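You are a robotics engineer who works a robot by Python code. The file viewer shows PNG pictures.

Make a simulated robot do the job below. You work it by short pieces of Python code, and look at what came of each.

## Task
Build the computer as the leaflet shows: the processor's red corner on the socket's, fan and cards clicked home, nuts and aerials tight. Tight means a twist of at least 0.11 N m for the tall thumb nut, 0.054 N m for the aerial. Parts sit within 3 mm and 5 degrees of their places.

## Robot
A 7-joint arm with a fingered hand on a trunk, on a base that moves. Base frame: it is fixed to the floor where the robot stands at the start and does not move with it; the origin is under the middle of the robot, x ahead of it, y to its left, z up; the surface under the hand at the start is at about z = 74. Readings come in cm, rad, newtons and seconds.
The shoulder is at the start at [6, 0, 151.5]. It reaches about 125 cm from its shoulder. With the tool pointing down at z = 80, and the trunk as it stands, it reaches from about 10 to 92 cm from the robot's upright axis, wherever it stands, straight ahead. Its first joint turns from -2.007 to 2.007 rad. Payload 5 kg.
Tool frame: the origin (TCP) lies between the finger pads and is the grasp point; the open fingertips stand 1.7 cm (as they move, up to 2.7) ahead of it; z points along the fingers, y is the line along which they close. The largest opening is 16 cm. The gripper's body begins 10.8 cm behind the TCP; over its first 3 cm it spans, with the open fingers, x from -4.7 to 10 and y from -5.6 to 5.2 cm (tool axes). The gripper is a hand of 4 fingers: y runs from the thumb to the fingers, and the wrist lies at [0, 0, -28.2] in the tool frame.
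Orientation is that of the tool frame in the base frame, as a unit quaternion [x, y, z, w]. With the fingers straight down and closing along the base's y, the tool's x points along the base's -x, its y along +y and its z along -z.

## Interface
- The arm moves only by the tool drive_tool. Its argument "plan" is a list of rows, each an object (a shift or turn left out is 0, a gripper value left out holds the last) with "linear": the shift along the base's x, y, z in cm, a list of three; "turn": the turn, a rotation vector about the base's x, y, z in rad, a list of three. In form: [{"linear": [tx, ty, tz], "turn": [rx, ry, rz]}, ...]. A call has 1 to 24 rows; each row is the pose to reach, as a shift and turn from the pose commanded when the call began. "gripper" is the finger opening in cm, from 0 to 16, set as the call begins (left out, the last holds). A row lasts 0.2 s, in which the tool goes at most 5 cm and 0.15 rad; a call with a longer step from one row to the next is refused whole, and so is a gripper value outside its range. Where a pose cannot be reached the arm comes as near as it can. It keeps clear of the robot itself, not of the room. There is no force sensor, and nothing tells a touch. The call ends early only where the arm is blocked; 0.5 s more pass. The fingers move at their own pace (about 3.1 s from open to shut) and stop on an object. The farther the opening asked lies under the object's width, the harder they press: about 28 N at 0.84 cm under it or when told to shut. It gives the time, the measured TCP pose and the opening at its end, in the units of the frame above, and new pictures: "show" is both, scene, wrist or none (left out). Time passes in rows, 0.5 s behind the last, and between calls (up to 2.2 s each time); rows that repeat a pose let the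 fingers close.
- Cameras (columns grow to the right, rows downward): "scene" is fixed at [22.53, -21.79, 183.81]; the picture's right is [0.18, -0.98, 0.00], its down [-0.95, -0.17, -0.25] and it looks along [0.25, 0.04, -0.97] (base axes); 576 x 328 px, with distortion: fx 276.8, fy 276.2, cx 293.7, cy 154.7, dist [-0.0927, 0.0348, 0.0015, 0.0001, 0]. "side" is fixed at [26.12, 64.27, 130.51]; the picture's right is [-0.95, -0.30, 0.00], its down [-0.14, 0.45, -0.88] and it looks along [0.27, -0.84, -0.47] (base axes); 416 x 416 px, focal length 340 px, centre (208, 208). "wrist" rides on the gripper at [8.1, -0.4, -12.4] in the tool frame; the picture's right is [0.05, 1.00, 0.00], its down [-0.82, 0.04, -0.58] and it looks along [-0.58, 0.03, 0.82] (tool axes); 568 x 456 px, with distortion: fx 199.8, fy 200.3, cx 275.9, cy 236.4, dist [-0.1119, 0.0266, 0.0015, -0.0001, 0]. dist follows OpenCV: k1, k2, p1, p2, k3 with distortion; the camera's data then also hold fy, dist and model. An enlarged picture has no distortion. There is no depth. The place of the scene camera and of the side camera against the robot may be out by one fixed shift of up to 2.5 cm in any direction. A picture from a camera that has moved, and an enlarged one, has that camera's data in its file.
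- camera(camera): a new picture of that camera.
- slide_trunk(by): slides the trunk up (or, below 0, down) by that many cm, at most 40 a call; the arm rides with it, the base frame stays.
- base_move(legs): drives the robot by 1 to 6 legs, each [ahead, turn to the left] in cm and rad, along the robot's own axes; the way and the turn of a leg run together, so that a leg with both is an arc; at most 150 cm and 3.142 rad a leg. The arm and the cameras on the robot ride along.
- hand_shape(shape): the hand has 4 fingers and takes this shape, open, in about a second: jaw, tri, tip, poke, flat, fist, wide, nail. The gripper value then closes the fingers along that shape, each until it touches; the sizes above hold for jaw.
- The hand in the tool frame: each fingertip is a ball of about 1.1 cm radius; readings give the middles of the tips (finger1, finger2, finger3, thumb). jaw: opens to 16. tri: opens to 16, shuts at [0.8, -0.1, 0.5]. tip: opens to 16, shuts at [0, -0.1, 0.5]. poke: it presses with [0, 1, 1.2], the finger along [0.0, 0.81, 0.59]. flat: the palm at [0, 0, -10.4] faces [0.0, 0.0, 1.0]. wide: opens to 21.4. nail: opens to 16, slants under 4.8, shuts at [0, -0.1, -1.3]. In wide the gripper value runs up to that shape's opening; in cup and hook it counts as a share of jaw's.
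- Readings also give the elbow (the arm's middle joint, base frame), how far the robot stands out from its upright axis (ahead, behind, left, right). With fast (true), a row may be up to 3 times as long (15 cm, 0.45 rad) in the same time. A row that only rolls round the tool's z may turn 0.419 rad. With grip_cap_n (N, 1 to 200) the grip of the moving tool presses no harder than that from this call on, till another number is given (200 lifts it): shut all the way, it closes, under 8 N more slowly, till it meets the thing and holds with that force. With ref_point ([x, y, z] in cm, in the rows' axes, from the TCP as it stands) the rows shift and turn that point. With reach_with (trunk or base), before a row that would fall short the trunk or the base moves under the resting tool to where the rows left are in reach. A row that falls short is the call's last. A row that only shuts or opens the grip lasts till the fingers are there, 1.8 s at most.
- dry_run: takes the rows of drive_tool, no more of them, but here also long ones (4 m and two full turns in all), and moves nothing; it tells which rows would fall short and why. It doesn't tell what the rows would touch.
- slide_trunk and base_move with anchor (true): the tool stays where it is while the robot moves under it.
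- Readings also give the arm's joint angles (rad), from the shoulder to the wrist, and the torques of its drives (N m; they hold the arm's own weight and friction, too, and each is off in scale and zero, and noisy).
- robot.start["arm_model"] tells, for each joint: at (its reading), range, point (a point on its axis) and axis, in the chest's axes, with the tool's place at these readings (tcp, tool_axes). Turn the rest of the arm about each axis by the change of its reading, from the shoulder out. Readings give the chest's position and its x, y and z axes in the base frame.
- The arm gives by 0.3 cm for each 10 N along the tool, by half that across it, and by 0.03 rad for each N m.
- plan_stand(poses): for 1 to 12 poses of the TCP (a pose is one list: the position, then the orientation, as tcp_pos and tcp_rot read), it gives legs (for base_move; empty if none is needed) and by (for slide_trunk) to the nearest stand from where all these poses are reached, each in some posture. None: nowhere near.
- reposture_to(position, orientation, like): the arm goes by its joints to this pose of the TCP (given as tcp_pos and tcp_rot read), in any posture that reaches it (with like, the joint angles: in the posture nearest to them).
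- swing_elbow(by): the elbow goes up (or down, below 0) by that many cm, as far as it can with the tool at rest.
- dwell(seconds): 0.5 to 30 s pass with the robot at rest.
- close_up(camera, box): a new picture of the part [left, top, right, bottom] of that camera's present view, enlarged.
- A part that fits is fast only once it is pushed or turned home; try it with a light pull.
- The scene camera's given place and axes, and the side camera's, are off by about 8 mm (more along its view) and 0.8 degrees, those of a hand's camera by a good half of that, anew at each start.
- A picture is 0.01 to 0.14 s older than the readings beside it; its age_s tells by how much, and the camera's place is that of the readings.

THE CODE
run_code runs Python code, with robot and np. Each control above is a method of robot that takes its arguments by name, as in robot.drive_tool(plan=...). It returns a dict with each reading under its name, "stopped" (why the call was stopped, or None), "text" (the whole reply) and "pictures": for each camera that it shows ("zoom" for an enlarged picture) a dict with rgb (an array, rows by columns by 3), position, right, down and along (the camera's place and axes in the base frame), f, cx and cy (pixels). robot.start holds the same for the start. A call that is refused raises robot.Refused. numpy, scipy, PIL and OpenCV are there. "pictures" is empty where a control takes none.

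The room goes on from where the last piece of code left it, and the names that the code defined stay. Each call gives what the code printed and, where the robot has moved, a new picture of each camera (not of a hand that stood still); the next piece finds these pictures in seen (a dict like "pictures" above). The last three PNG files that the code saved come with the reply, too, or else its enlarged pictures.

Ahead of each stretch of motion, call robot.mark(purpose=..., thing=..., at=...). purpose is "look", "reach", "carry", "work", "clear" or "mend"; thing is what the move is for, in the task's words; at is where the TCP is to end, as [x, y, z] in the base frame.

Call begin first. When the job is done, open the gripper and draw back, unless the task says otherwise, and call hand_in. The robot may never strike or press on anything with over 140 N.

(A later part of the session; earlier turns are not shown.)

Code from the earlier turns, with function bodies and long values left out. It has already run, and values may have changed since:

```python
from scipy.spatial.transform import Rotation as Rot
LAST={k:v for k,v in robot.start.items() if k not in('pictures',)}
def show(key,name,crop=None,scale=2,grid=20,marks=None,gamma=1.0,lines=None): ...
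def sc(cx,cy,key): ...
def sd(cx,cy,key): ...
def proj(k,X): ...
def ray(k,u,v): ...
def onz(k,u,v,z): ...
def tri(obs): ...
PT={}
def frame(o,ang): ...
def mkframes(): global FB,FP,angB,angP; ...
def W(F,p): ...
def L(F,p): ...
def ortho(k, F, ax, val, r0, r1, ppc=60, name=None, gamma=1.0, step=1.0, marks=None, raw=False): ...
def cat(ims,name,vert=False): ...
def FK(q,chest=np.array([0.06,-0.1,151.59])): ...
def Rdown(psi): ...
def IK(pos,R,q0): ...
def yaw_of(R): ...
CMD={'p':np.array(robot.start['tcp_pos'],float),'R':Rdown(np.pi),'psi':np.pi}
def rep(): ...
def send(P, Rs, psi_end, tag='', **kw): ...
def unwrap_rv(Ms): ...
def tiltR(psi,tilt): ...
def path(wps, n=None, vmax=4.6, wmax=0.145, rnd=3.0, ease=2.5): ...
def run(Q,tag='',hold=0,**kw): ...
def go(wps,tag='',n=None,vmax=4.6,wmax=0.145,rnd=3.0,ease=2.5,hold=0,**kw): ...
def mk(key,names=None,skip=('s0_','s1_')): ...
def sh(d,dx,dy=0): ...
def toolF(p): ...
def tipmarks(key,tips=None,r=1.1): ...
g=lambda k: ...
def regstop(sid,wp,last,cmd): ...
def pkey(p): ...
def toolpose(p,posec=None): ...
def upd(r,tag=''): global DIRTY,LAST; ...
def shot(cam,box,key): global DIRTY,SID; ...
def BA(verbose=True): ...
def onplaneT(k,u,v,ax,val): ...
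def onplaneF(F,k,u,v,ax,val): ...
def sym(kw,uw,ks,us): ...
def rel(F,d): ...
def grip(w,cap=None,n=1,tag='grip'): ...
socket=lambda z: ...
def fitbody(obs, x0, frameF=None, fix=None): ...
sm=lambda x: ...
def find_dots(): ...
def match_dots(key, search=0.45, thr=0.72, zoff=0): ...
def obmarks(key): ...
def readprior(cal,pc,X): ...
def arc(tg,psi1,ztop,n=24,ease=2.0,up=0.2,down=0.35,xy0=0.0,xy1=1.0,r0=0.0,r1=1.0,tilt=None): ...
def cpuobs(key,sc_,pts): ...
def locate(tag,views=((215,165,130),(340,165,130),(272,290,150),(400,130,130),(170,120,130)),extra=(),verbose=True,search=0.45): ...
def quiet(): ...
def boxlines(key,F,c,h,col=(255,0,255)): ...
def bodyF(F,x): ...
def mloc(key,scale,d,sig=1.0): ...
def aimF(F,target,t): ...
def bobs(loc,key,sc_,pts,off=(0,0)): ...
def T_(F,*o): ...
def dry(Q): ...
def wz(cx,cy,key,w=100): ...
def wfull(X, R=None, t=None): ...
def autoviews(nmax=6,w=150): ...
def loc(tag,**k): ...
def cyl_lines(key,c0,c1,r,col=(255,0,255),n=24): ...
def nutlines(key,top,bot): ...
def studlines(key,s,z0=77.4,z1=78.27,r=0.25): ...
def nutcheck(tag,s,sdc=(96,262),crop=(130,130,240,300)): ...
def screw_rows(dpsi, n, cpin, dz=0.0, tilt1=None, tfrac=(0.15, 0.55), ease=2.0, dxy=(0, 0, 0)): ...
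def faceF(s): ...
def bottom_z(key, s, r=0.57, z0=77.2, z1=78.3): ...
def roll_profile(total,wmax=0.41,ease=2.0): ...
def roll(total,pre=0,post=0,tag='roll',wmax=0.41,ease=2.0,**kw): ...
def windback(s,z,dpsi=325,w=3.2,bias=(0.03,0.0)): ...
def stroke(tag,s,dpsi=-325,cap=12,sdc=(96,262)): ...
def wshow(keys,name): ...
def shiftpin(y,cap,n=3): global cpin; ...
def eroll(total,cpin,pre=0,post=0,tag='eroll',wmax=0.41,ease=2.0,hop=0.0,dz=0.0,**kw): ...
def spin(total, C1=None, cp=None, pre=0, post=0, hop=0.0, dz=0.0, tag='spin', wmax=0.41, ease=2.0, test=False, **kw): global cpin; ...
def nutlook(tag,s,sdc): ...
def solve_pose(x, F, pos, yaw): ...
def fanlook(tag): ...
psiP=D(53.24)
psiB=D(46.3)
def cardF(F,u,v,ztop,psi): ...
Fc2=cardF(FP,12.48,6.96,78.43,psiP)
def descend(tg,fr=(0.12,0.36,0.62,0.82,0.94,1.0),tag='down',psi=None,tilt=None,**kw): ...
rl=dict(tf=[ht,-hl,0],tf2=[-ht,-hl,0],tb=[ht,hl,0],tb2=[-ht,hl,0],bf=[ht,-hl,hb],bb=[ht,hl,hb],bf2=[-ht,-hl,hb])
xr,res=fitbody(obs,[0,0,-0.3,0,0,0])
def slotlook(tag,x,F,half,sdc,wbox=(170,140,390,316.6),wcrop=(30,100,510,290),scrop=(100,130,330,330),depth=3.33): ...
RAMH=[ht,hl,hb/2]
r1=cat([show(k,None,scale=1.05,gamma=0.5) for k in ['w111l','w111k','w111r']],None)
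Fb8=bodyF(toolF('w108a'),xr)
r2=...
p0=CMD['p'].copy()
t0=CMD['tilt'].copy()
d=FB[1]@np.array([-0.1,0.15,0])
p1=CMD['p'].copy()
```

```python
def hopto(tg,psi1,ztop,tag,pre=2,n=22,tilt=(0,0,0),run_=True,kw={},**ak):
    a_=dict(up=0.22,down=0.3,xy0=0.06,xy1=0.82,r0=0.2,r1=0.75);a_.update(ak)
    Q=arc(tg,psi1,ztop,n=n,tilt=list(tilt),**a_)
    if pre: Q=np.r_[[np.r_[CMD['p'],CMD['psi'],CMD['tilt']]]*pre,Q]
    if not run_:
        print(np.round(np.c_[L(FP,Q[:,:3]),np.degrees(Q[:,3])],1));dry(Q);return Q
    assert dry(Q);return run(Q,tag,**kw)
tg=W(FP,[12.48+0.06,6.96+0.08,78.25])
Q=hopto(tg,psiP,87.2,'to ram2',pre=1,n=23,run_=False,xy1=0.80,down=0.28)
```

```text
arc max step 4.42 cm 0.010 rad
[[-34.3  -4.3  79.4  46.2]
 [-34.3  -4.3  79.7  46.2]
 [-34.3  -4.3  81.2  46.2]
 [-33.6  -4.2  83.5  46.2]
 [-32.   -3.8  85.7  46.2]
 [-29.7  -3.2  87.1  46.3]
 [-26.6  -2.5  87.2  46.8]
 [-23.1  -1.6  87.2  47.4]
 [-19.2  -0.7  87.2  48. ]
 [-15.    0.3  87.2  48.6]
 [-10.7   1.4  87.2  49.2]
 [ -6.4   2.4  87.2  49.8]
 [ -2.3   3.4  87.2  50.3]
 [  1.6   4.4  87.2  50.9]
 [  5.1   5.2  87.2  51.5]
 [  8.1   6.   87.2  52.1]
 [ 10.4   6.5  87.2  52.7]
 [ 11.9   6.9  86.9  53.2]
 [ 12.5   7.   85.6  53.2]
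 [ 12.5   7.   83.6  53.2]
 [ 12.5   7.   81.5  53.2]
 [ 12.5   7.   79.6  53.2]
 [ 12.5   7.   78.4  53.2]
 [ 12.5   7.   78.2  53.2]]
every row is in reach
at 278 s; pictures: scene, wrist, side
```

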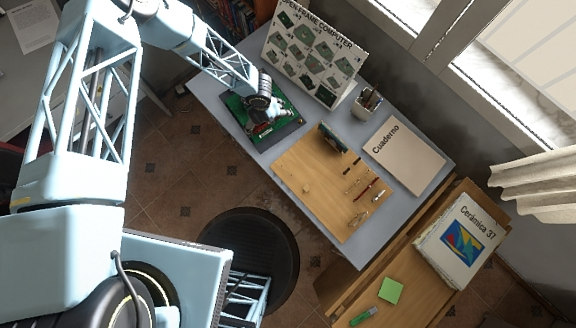

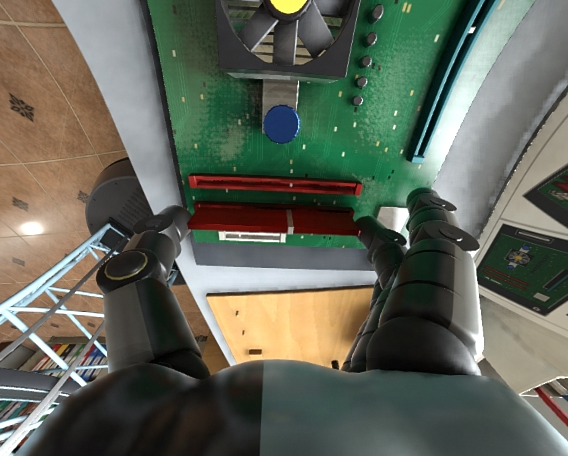

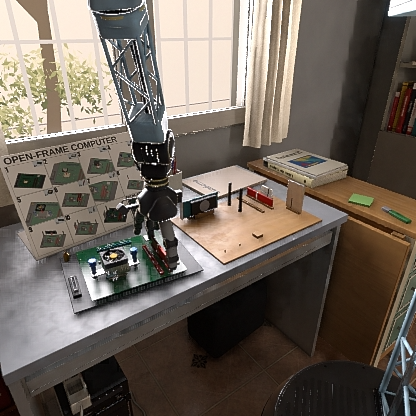

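```python
robot.mark(purpose='reach',thing='second memory card',at=[float(x) for x in tg])
run(Q,'to ram2',gripper=14.6)
shot('wrist',[160,110,400,302.7],'w114a');sd(256,198,'sd114a');sd(157,252,'sd114b')
cat([show('w114a',None,scale=2,gamma=0.7,lines=boxlines('w114a',Fc2,[0,0,1.37],RAMH,(0,255,0))),show('sd114b',None,scale=1.8,gamma=0.7)],'a.png')
```

```text
t 283.7 stop None tcp [43.05, -48.37, 78.3] err [ 0.111 -0.063  0.05 ] rot err [ 0.003 -0.001 -0.003] psi 53.2 gap 14.65
  tips [[2.98, 12.35, -1.46], [-0.05, 8.28, 0.75], [-2.98, 12.5, -1.51], [-0.05, -8.61, 0.4]] 
  q [0.309, 1.744, -0.77, 1.51, -1.386, -0.773, 1.815] tau [-2.35, -44.17, -6.94, 3.27, 0.12, -0.01, -0.15] chest [-0.19, -0.01, 151.56]
at 284 s; pictures: scene, wrist, side, a.png
```

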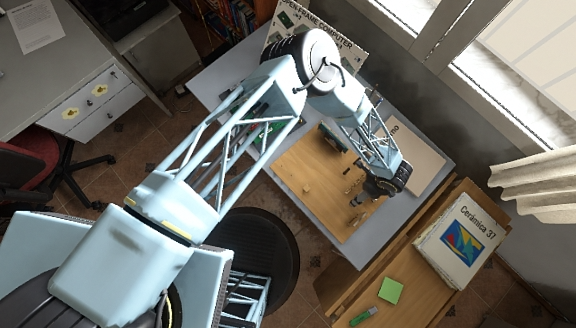

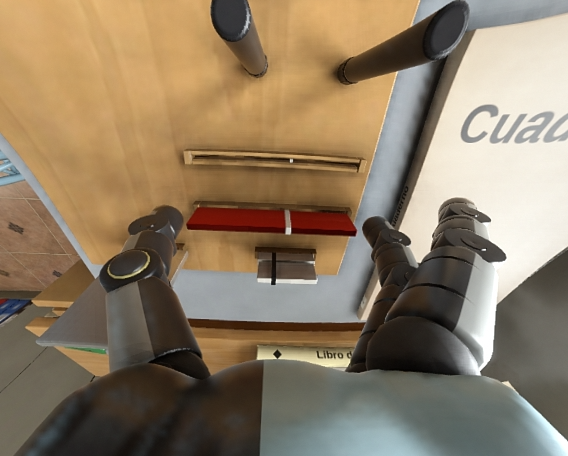

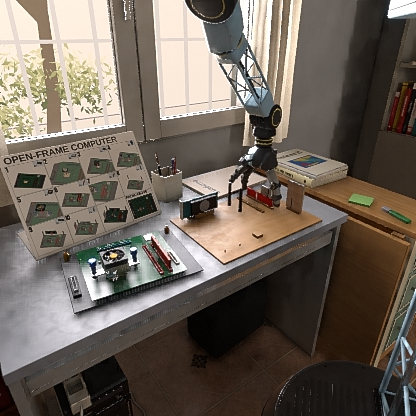

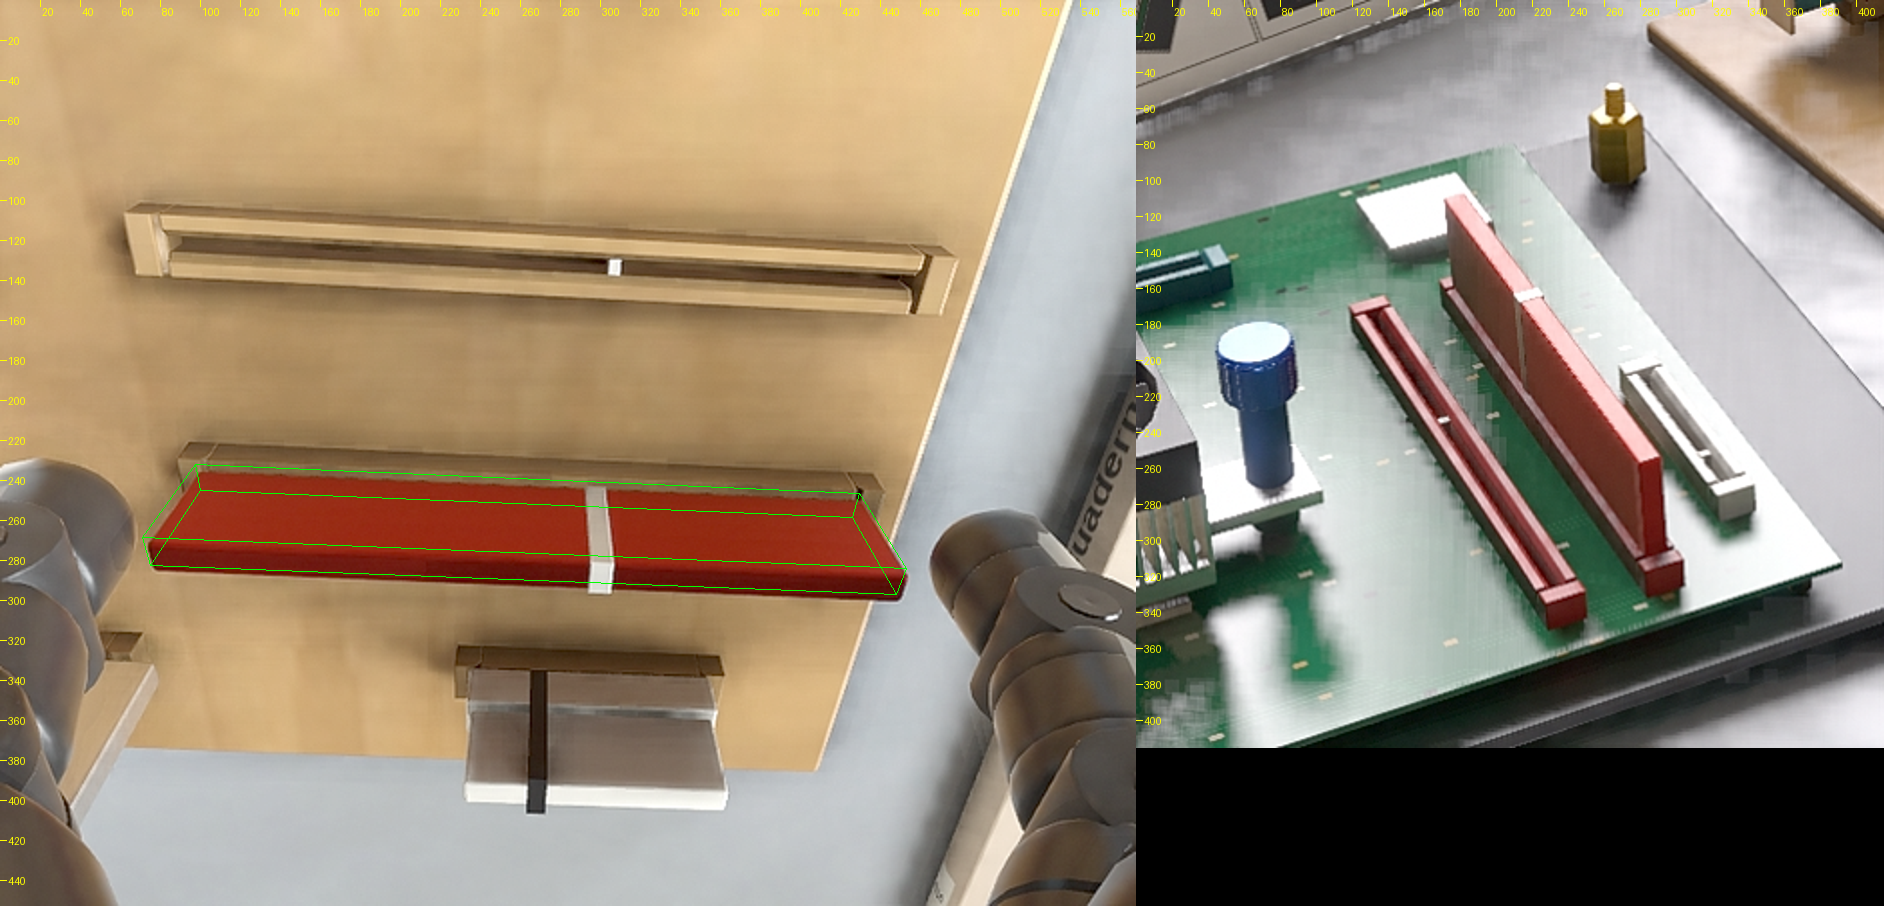

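```python
PT['hold1k']=tri([('w108a',595.5/2,330.5/2),('sd108a',60+(1436-1136)/3,60+528/3)]);print(L(FP,PT['hold1k']))
PT['r2tf2']=W(Fc2,rl['tf2']);PT['r2tb2']=W(Fc2,rl['tb2'])
R,t=mloc('w114a',2,dict(ram2k=(600.5,578),hold1k=(614.5,267),r2tf2=(153,570.5),r2tb2=(902,601)),sig=0.7)
print('card in tool',(Fc2[0]-t)@R, Rot.from_matrix(R.T@Fc2[1]).as_rotvec())
shot('wrist',[240,230,335,306.3],'w114p');shot('wrist',[20,235,200,379.5],'w114s')
cat([show('w114a',None,crop=(50,100,500,420),scale=2.2,gamma=0.7,lines=boxlines('w114a',Fc2,[0,0,1.37],RAMH,(0,255,0))),show('w114p',None,scale=1.6,gamma=0.8)],'a.png')
cat([ortho('w114p',FP,0,16.95,(5,12),(74.5,79.7),110,step=0.5),ortho('sd104r',FP,0,17.15,(5,12),(74.5,79.7),110,step=0.5)],'b.png')
```

```text
[ 8.018  8.156 75.499]
mloc res [ 1.6 -0.3 -0.3 -0.7 -0.1  0.5 -0.8  0.3] corr [-0.008  0.091 -0.083  0.001  0.001  0.001] 
 P: [12.392  7.051 78.312] true-cmd [-0.148  0.011  0.062] rot [ 0.6  3.  -2.7]
card in tool [-0.088 -0.091 -0.118] [ 0.001 -0.003 -0.003]
at 284 s; pictures: a.png, b.png
```

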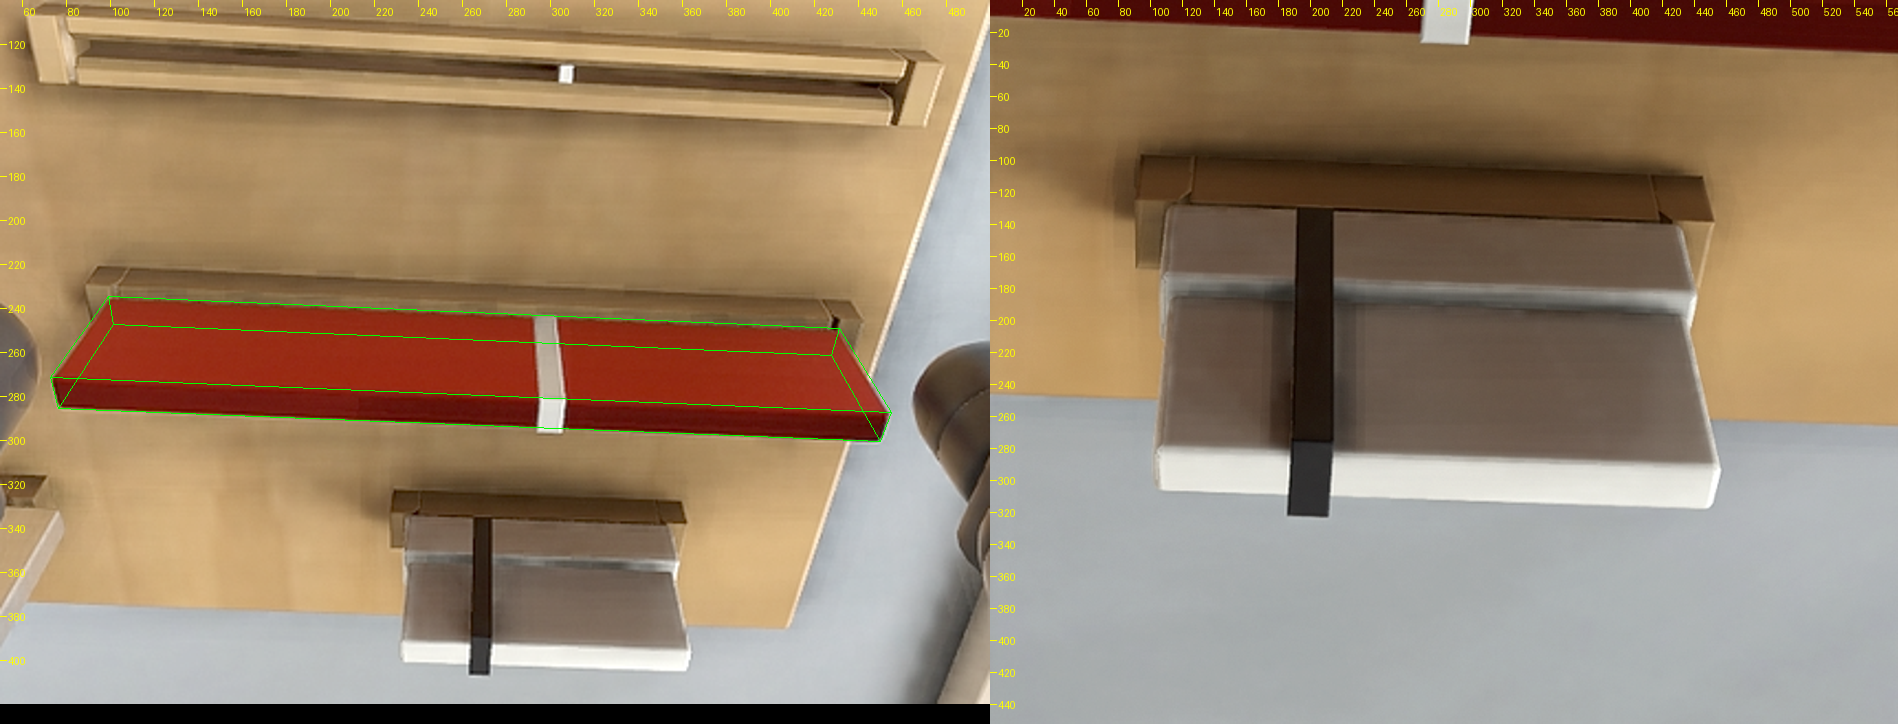

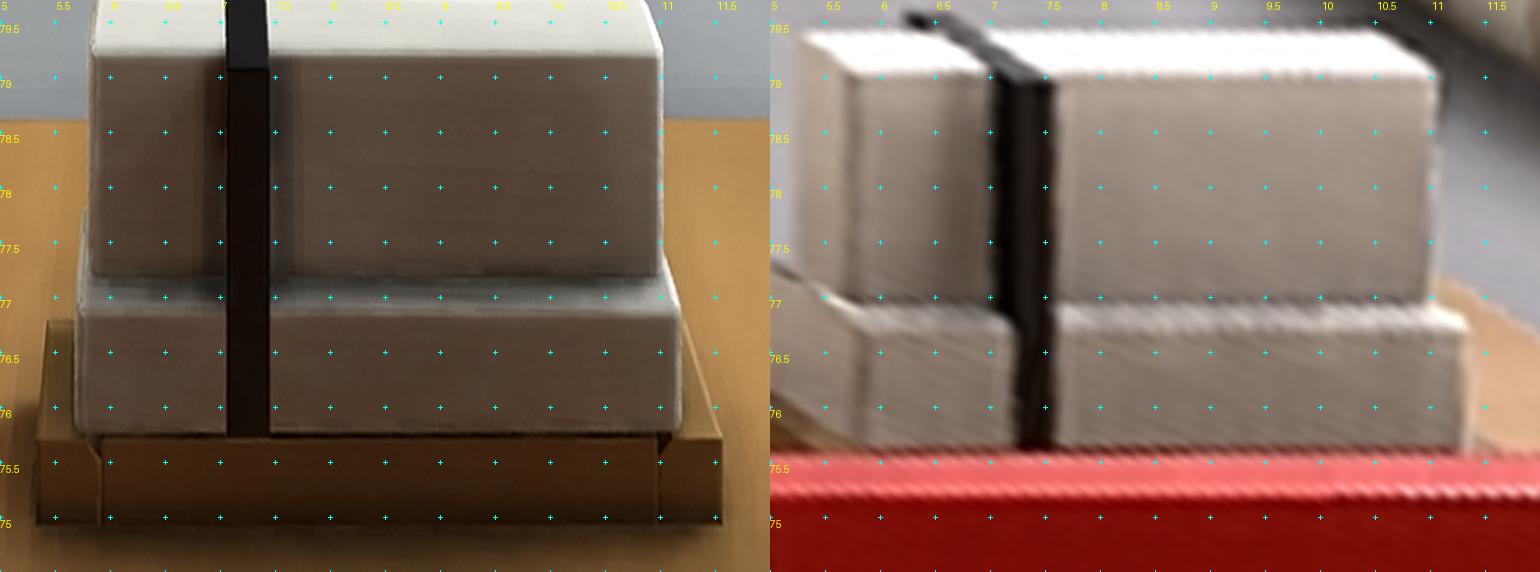

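```python
p=CMD['p']+CMD['R']@np.array([-0.07,-0.06,0])
run(np.array([np.r_[p,CMD['psi']+0.002,0,0,0]]*5),'grip ram2',gripper=0,grip_cap_n=10)
shot('wrist',[170,140,390,316.6],'w115a')
tips=np.array(LAST['fingertips']);print(tips[1,1]-tips[3,1])
assert 14.8<tips[1,1]-tips[3,1]<15.3
def liftcarry(tg,psi1,tilt,ztop,tag,lift=(0.2,0.6,1.3),n=21,run_=True,kw={},**ak):
    p0=CMD['p'].copy();pre=[np.r_[p0+[0,0,z],CMD['psi'],CMD['tilt']] for z in lift]
    CMD['p']=p0+[0,0,lift[-1]]
    a_=dict(up=0.25,down=0.32,xy0=0.08,xy1=0.88,r0=0.25,r1=0.8);a_.update(ak)
    try: Q=arc(tg,psi1,ztop,n=n,tilt=tilt,**a_)
    finally: CMD['p']=p0
    # keep rising through the start of the arc
    Q=np.r_[pre,Q];k=len(lift)
    zz=Q[:,2].copy();top=int(np.argmax(zz>=ztop-1e-6));s_=np.linspace(0,1,top+2)[1:]
    prof=p0[2]+(ztop-p0[2])*sm(s_**1.25);Q[:top+1,2]=prof
    if not run_:
        print(np.round(np.c_[L(FP,Q[:,:3]),np.degrees(Q[:,3])],1));dry(Q);return Q
    assert dry(Q);return run(Q,tag,**kw)
xr2=np.array([0.0,-0.02,-0.12,0.007,-0.006,0.0])
pr,psr,tr=solve_pose(xr2,FB,[5.497,-3.0,80.65],psiB)
Q=liftcarry(pr,psr,tr,88.3,'carry ram2',run_=False,up=0.2,xy0=0.02)
show('w115a','a.png',scale=2,gamma=0.7,lines=boxlines('w115a',bodyF(toolF('w115a'),xr2),[0,0,1.37],RAMH,(0,255,0)))
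```

```text
t 285.1 stop None tcp [43.01, -48.4, 78.25] err [ 0.161 -0.072  0.   ] rot err [ 0.003 -0.001 -0.005] psi 53.4 gap 13.0
  tips [[3.05, 11.86, -0.95], [-0.01, 7.31, 0.71], [-2.98, 11.91, -1.0], [0.0, -7.79, 0.51]] 
  q [0.309, 1.742, -0.77, 1.513, -1.384, -0.775, 1.812] tau [-0.85, -44.68, -7.06, 4.46, 0.01, 0.18, -0.1] chest [-0.19, -0.02, 151.56]
15.1
arc max step 4.41 cm 0.011 rad
[[ 12.6   7.   78.4  53.4]
 [ 12.6   7.   79.1  53.4]
 [ 12.6   7.   80.3  53.4]
 [ 12.6   7.   82.1  53.4]
 [ 12.    6.9  84.1  53.4]
 [ 10.6   6.5  86.1  53.4]
 [  8.4   6.   87.7  53.4]
 [  5.5   5.4  88.3  53.4]
 [  2.1   4.7  88.3  53. ]
 [ -1.6   3.8  88.3  52.4]
 [ -5.7   2.9  88.3  51.8]
 [-10.    2.   88.3  51.1]
 [-14.3   1.   88.3  50.5]
 [-18.5   0.1  88.3  49.8]
 [-22.6  -0.8  88.3  49.2]
 [-26.4  -1.6  88.3  48.5]
 [-29.8  -2.4  88.3  47.9]
 [-32.6  -3.   87.9  47.3]
 [-34.8  -3.5  86.7  46.6]
 [-36.3  -3.8  85.   46.3]
 [-36.8  -3.9  83.2  46.3]
 [-36.8  -3.9  81.6  46.3]
 [-36.8  -3.9  80.7  46.3]
 [-36.8  -3.9  80.5  46.3]]
every row is in reach
at 285 s; pictures: scene, wrist, side, a.png
```

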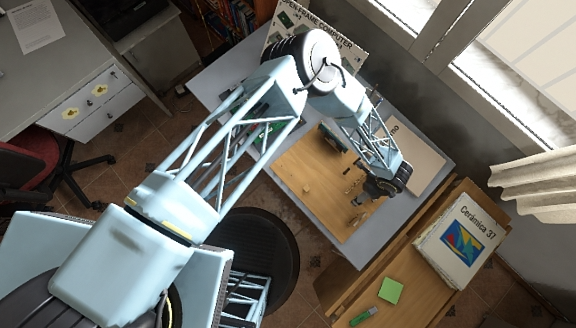

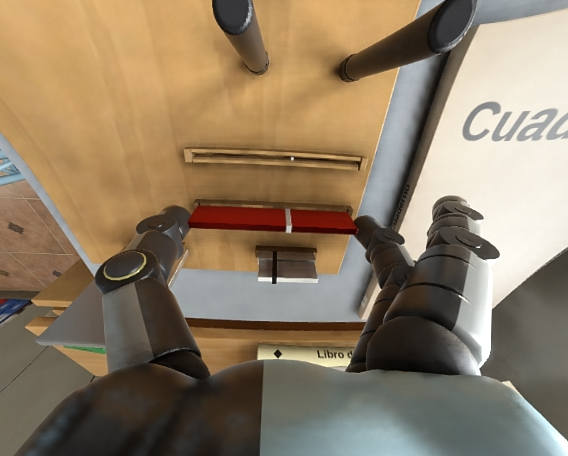

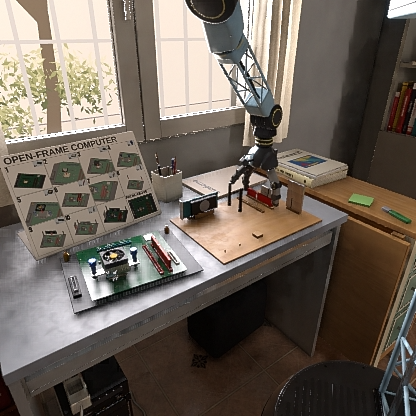

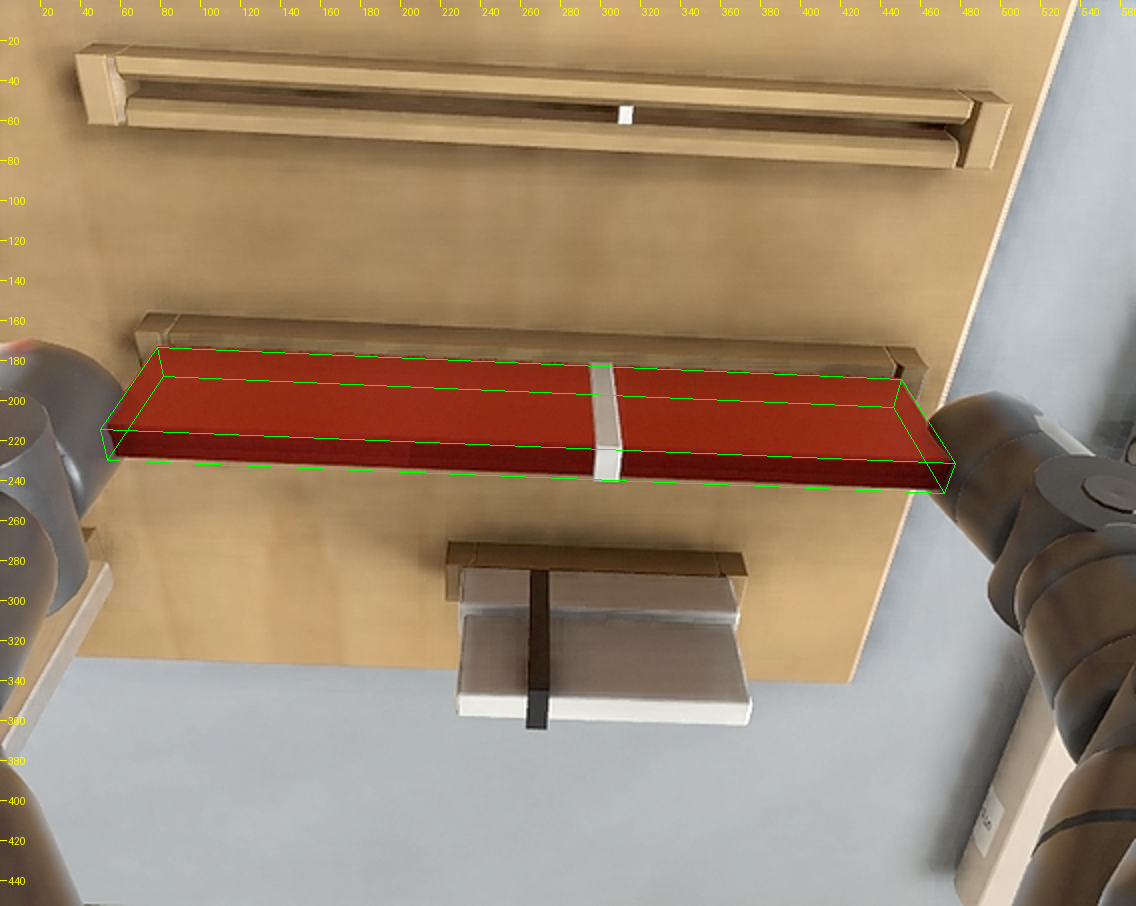

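```python
robot.mark(purpose='carry',thing='second memory card',at=[float(x) for x in W(FB,[5.497,-3,79.5])])
run(Q,'carry ram2')
xr2=np.array([0.03,0.0,-0.1,0.007,-0.004,0.0])
Fb=slotlook('116',xr2,Rdown(psiB),RAMH,(150,252),scrop=(80,80,340,360))
```

```text
t 290.4 stop None tcp [63.76, -2.23, 80.68] err [ 0.056 -0.055  0.15 ] rot err [ 0.001 -0.006  0.   ] psi 46.3 gap 13.42
  tips [[3.0, 9.56, 0.38], [-0.01, 7.31, 0.71], [-2.99, 9.47, 0.43], [0.0, -7.79, 0.51]] 
  q [-0.391, 1.536, -0.49, 1.646, -1.478, -0.487, 2.606] tau [0.17, -45.85, -2.26, 2.48, -0.02, 0.1, -0.23] chest [-0.18, 0.04, 151.55]
locate 47 dots rms 0.60 B: [ 5.477 -3.024 80.625] true-cmd [-0.019 -0.045  0.095] rot(B axes, mrad) [ 2.8  2.2 -0.9] corr [ 0.019 -0.132  0.102  0.     0.     0.001]
top [ 5.448 -3.025 80.725] tongue ends [ 5.428 -9.606 77.377] [ 5.44   3.574 77.413] rot [ 0.003  0.004 -0.001]
at 290 s; pictures: scene, wrist, side, a.png
```

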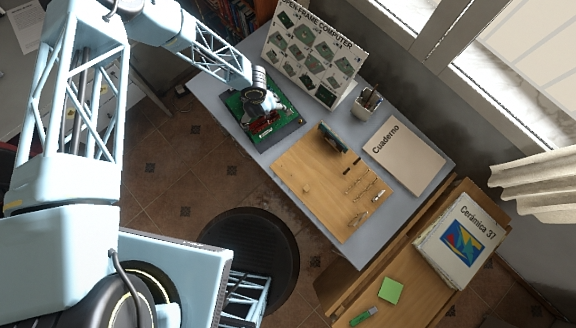

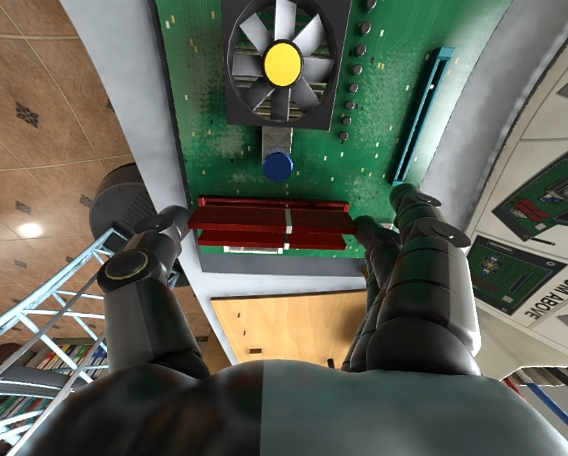

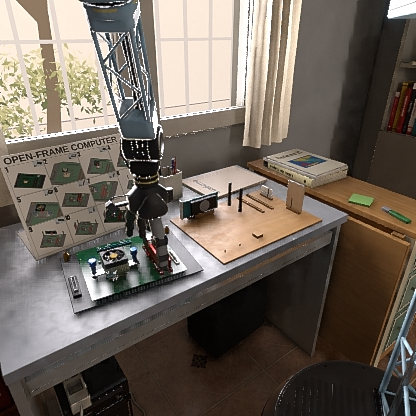

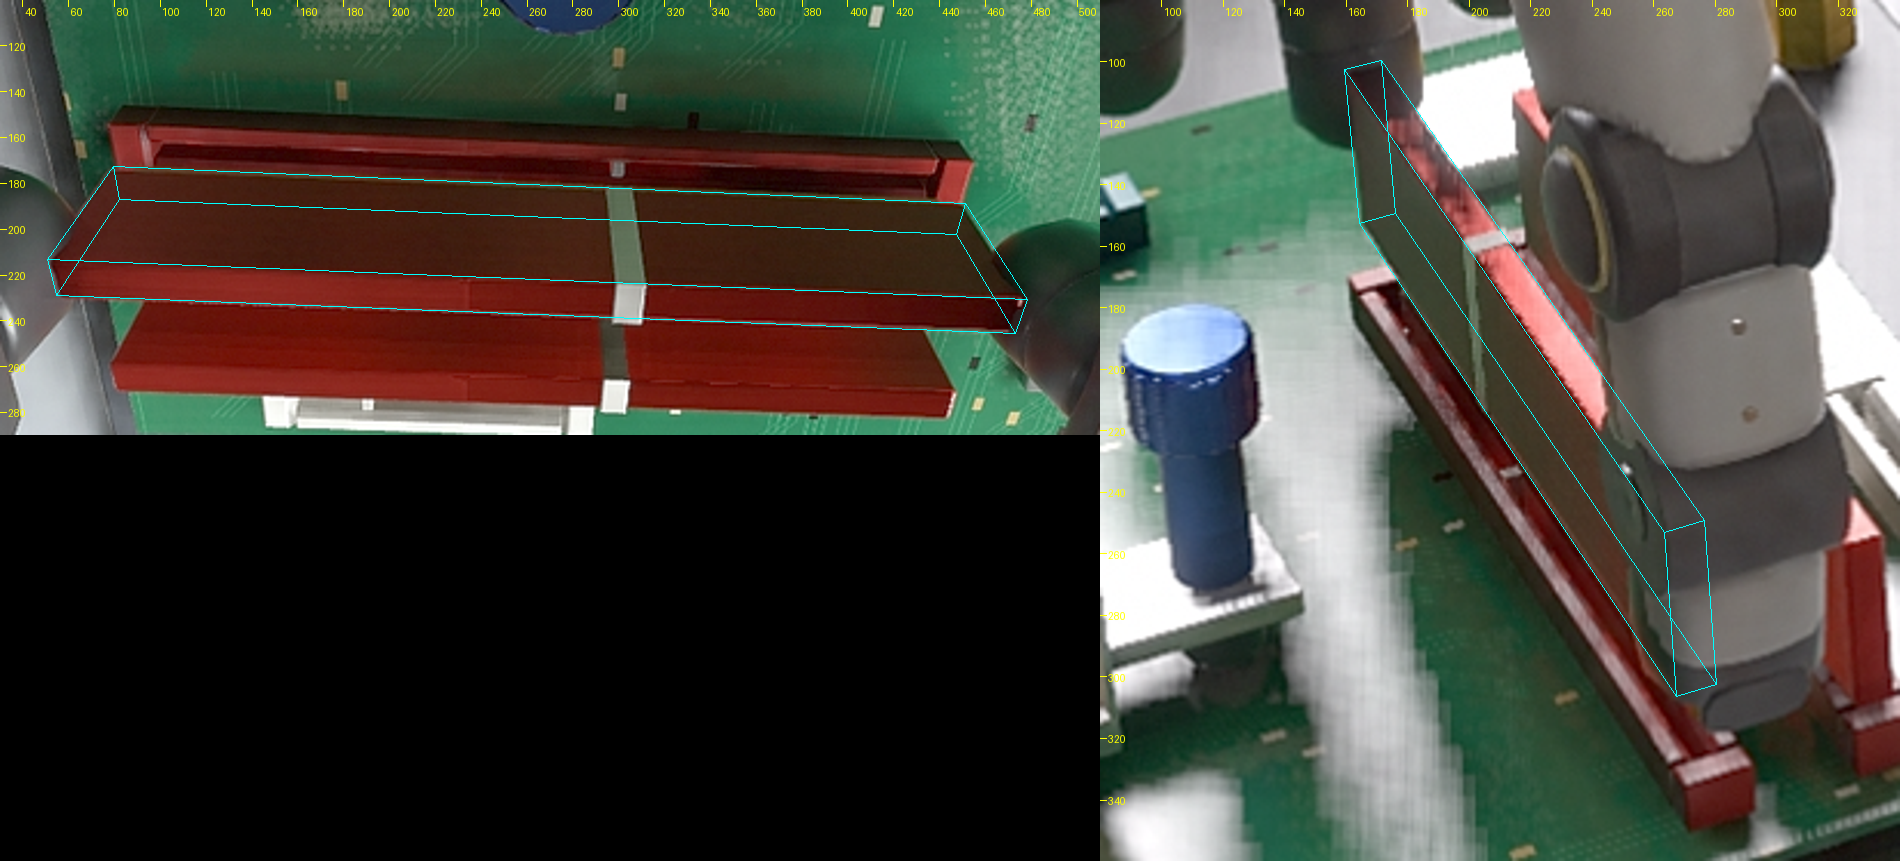

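```python
tg=rel(FB,[0.11,0.0,-1.05])
descend(tg,fr=(0.1,0.3,0.52,0.76,1.0),tag='ram2 in')
R,t=loc('w117');c=L(FB,t+R@xr2[:3]);print('top',c)
if c[2]<80.0 and abs(c[0]-5.497)<0.15:
    p0=CMD['p'].copy();d=FB[1]@np.array([0.5*(5.497-c[0])+0.04,-0.2,0]);t0=CMD['tilt'].copy();dz=p0[2]-77.95
    robot.mark(purpose='work',thing='second memory card',at=[float(x) for x in p0+d+[0,0,-dz]])
    run(np.array([np.r_[p0+d*f+[0,0,-dz*f],CMD['psi'],t0+np.array([0.012,0,0])*f] for f in (0.0,0.05,0.15,0.3,0.48,0.66,0.84,1.0)]),'press ram2',gripper=0,grip_cap_n=28)
Fb=slotlook('118',xr2,Rdown(psiB),RAMH,(150,252),scrop=(80,80,340,360))
cat([ortho('sd118a',FB,0,5.21,(-10.5,4.5),(75.5,80.5),110,step=0.5,gamma=0.6),ortho('w118a',FB,0,5.21,(-10.5,4.5),(75.5,80.5),110,step=0.5,gamma=0.6)],'b.png',vert=True)
```

```text
t 291.6 stop None tcp [63.76, -2.3, 79.71] err [ 0.132 -0.046  0.23 ] rot err [-0.001 -0.002 -0.003] psi 46.3 gap 13.39
  tips [[3.0, 9.56, 0.38], [-0.01, 7.31, 0.71], [-2.99, 9.47, 0.43], [0.0, -7.79, 0.51]] 
  q [-0.384, 1.55, -0.487, 1.63, -1.473, -0.483, 2.606] tau [-0.41, -41.26, -1.82, 2.36, -0.11, 0.17, 0.17] chest [-0.24, 0.02, 151.56]
locate 33 dots rms 0.68 B: [ 5.562 -2.962 79.852] true-cmd [-0.044  0.017  0.371] rot(B axes, mrad) [ 4.1  5.  -1.8] corr [ 0.072  0.074  0.049 -0.    -0.     0.001]
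top [ 5.533 -2.963 79.952]
t 293.6 stop None tcp [63.7, -2.35, 78.58] err [ 0.232 -0.218  0.63 ] rot err [ 0.001 -0.009 -0.003] psi 46.3 gap 13.05
  tips [[3.0, 9.56, 0.38], [-0.04, 7.27, 0.64], [-3.02, 9.49, 0.55], [0.0, -7.61, 0.52]] 
  q [-0.375, 1.571, -0.482, 1.604, -1.485, -0.487, 2.62] tau [-1.99, -32.02, 3.44, 4.75, -0.16, -0.04, -0.15] chest [-0.13, 0.02, 151.57]
locate 34 dots rms 0.74 B: [ 5.565 -3.002 78.713] true-cmd [-0.063  0.177  0.763] rot(B axes, mrad) [ 8.3  4.8 -2.7] corr [ 0.041 -0.072 -0.076  0.     0.001  0.001]
top [ 5.536 -3.003 78.813] tongue ends [ 5.496 -9.605 75.508] [ 5.531  3.575 75.458] rot [-0.004  0.007 -0.003]
at 294 s; pictures: scene, wrist, side, a.png, b.png
```

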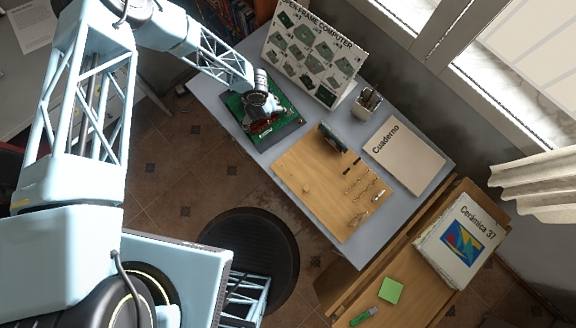

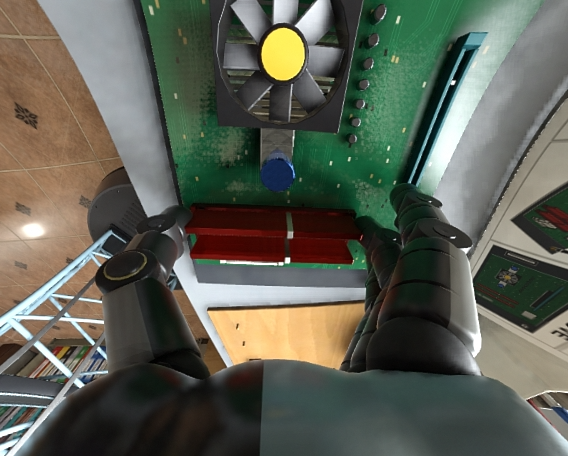

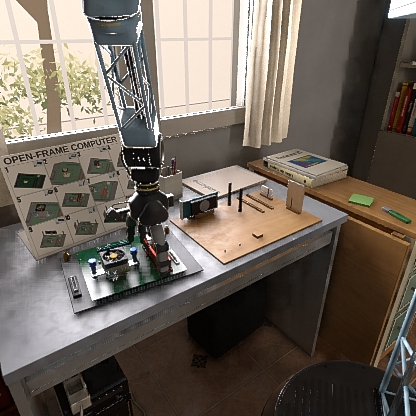

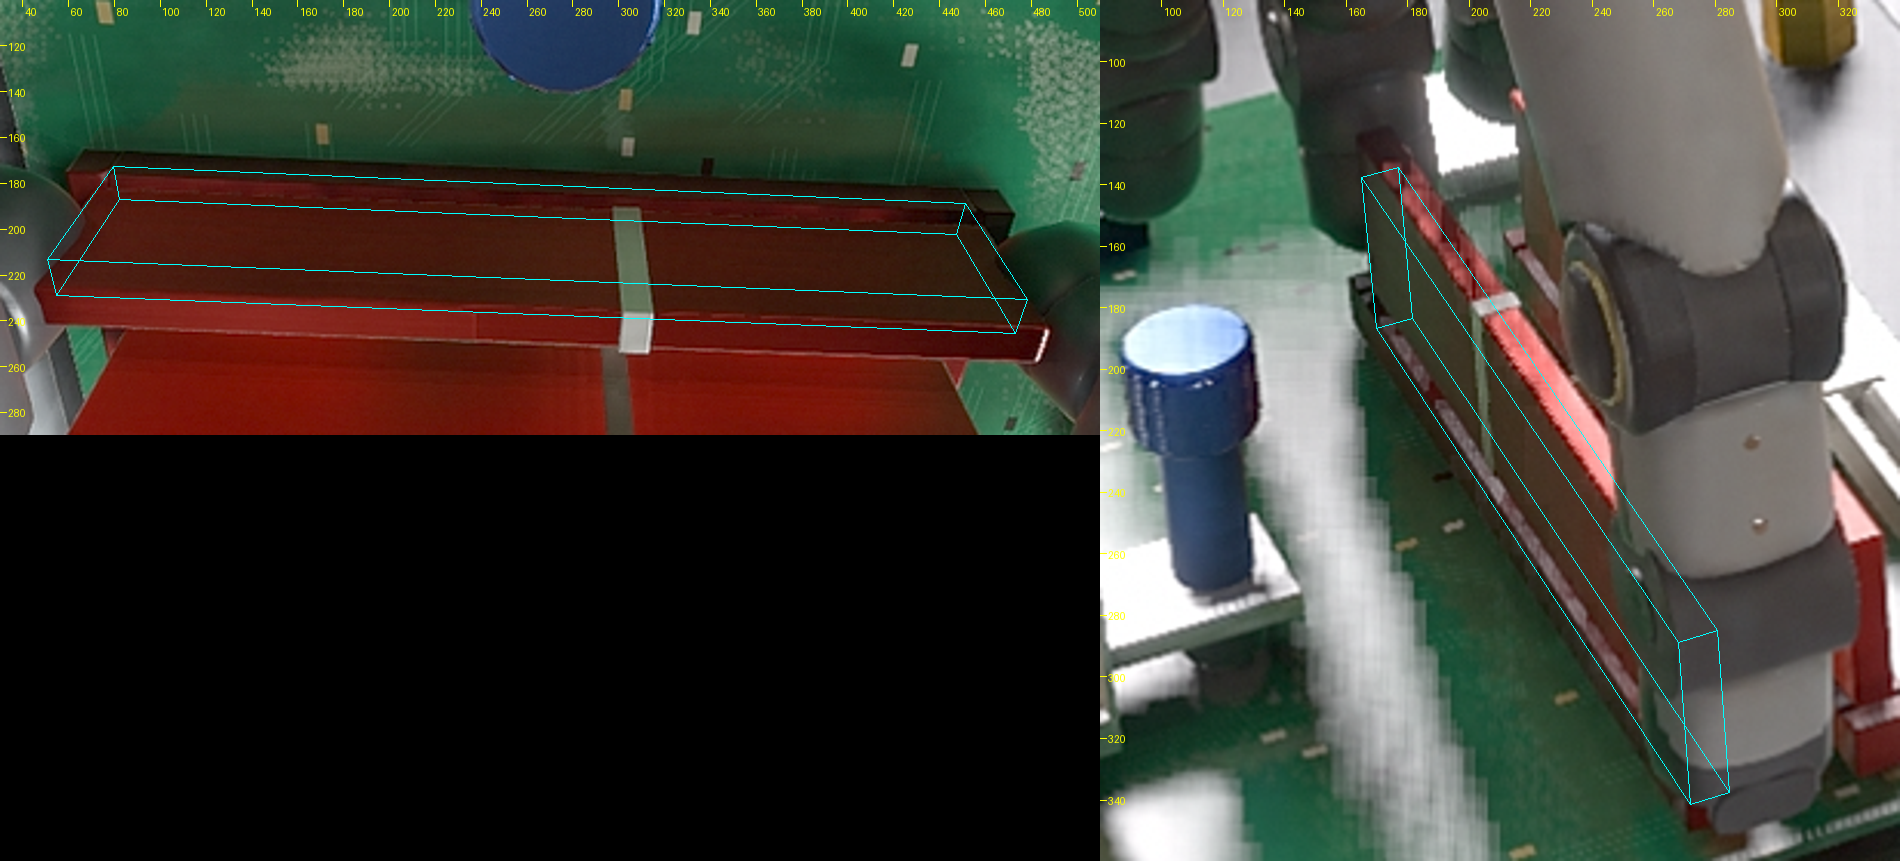

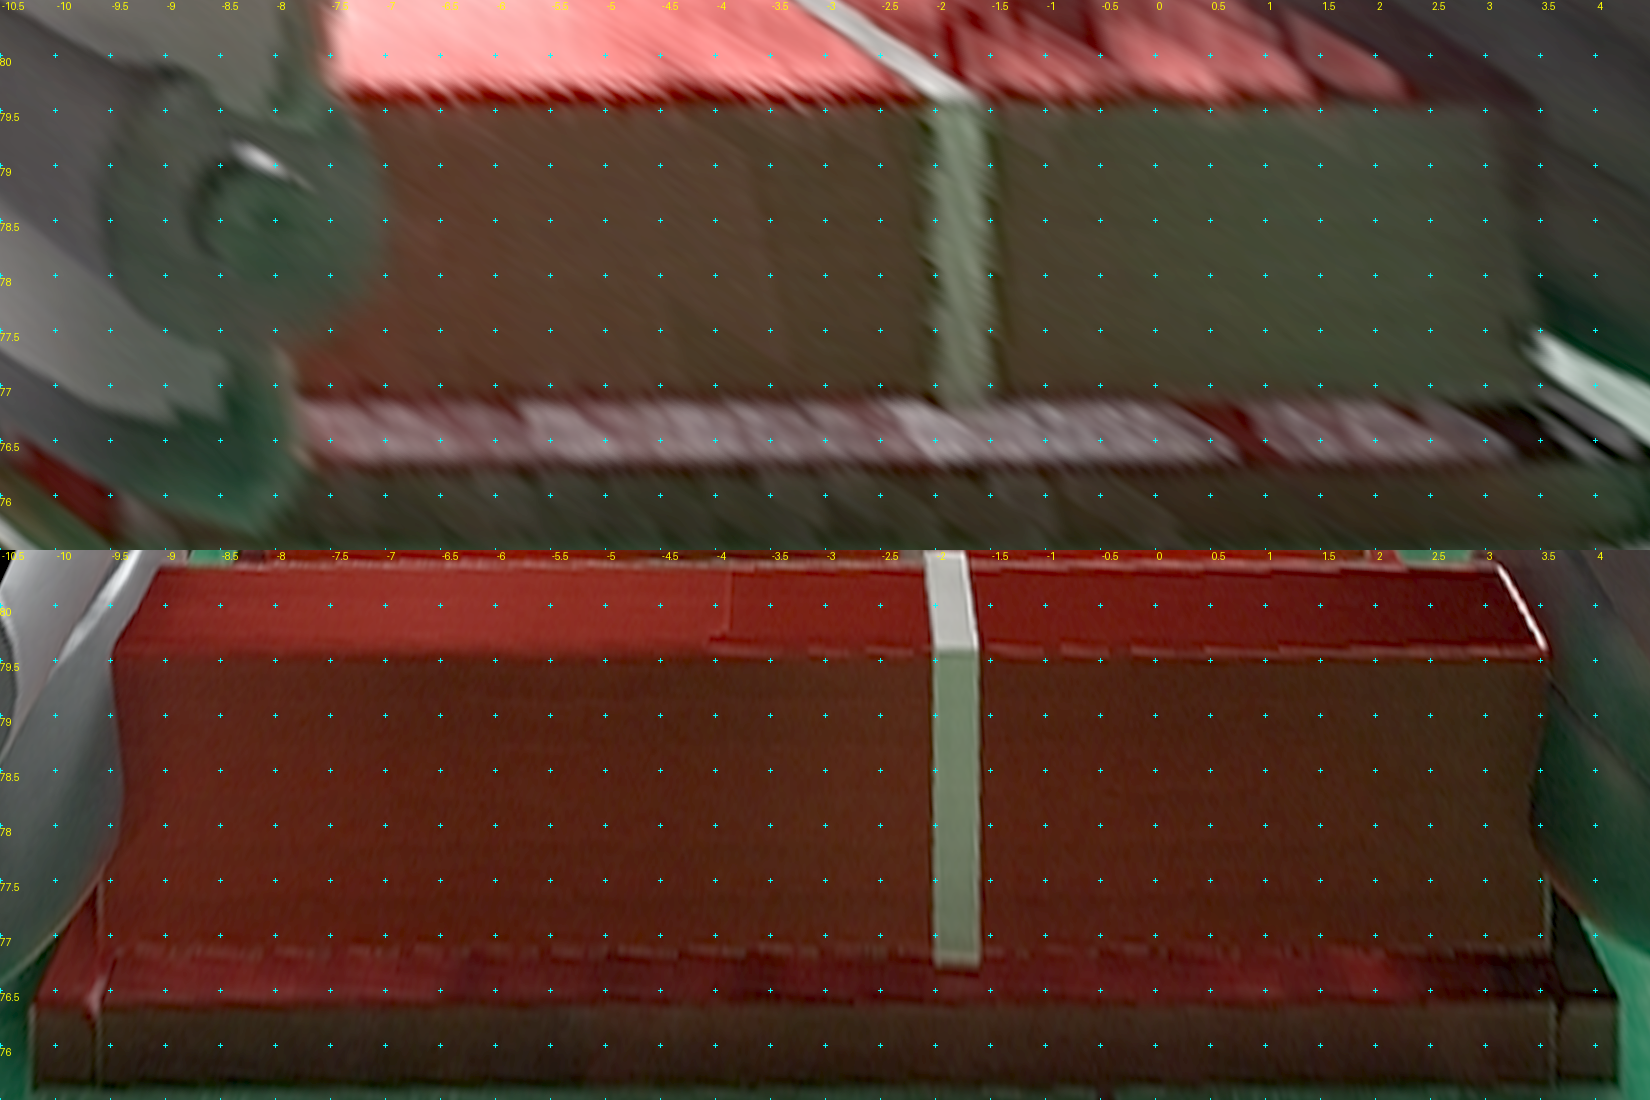

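```python
p1=CMD['p'].copy();d=FB[1]@np.array([-0.04,0.17,0])
run(np.array([np.r_[(p1+d*f)[:2],z,CMD['psi'],t0] for z,f in ((78.3,0.6),(78.6,1))]),'unload')
p1=CMD['p'].copy()
run(np.array([np.r_[p1[:2],z,CMD['psi'],t0] for z in (78.62,78.7,78.85,79.1,79.35,79.5)]),'pull ram2',gripper=0,grip_cap_n=4)
Fb=slotlook('119',xr2,Rdown(psiB),RAMH,(150,252),scrop=(80,80,340,360))
cat([ortho('sd119a',FB,0,5.21,(-10.5,4.5),(75.5,80.5),110,step=0.5,gamma=0.6),ortho('w119a',FB,0,5.21,(-10.5,4.5),(75.5,80.5),110,step=0.5,gamma=0.6)],'a.png',vert=True)
sd(256,198,'sd119p');sc(380,195,'sc119p')
cat([show('sd119p',None,crop=(200,100,360,260),scale=5),show('sc119p',None,crop=(250,80,400,230),scale=5.3)],'b.png')
```

```text
t 294.2 stop None tcp [63.83, -2.31, 78.85] err [ 0.212 -0.09   0.25 ] rot err [-0.     0.    -0.001] psi 46.3 gap 13.05
  tips [[3.0, 9.56, 0.38], [-0.04, 7.27, 0.64], [-3.02, 9.49, 0.55], [0.0, -7.61, 0.52]] 
  q [-0.38, 1.567, -0.483, 1.609, -1.485, -0.48, 2.621] tau [-0.39, -44.23, -0.7, 2.37, 0.23, 0.14, -0.05] chest [-0.12, 0.14, 151.47]
t 295.9 stop None tcp [63.68, -2.25, 79.36] err [ 0.062 -0.03  -0.14 ] rot err [-0.     0.    -0.001] psi 46.3 gap 13.52
  tips [[2.96, 10.15, 0.05], [0.01, 7.33, 0.7], [-2.97, 10.25, 0.07], [-0.09, -7.79, 0.5]] 
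  q [-0.384, 1.557, -0.483, 1.621, -1.485, -0.48, 2.62] tau [-1.12, -49.82, -4.96, 1.39, -0.06, -0.18, -0.03] chest [-0.01, -0.01, 151.59]
locate 33 dots rms 0.72 B: [ 5.508 -3.001 79.416] true-cmd [-0.08   0.008 -0.084] rot(B axes, mrad) [ 3.  -0.1 -2.9] corr [ 0.023 -0.017 -0.1    0.    -0.     0.002]
top [ 5.479 -3.002 79.516] tongue ends [ 5.453 -9.582 76.166] [ 5.491  3.598 76.206] rot [ 0.003  0.002 -0.003]
at 296 s; pictures: scene, wrist, side, a.png, b.png
```

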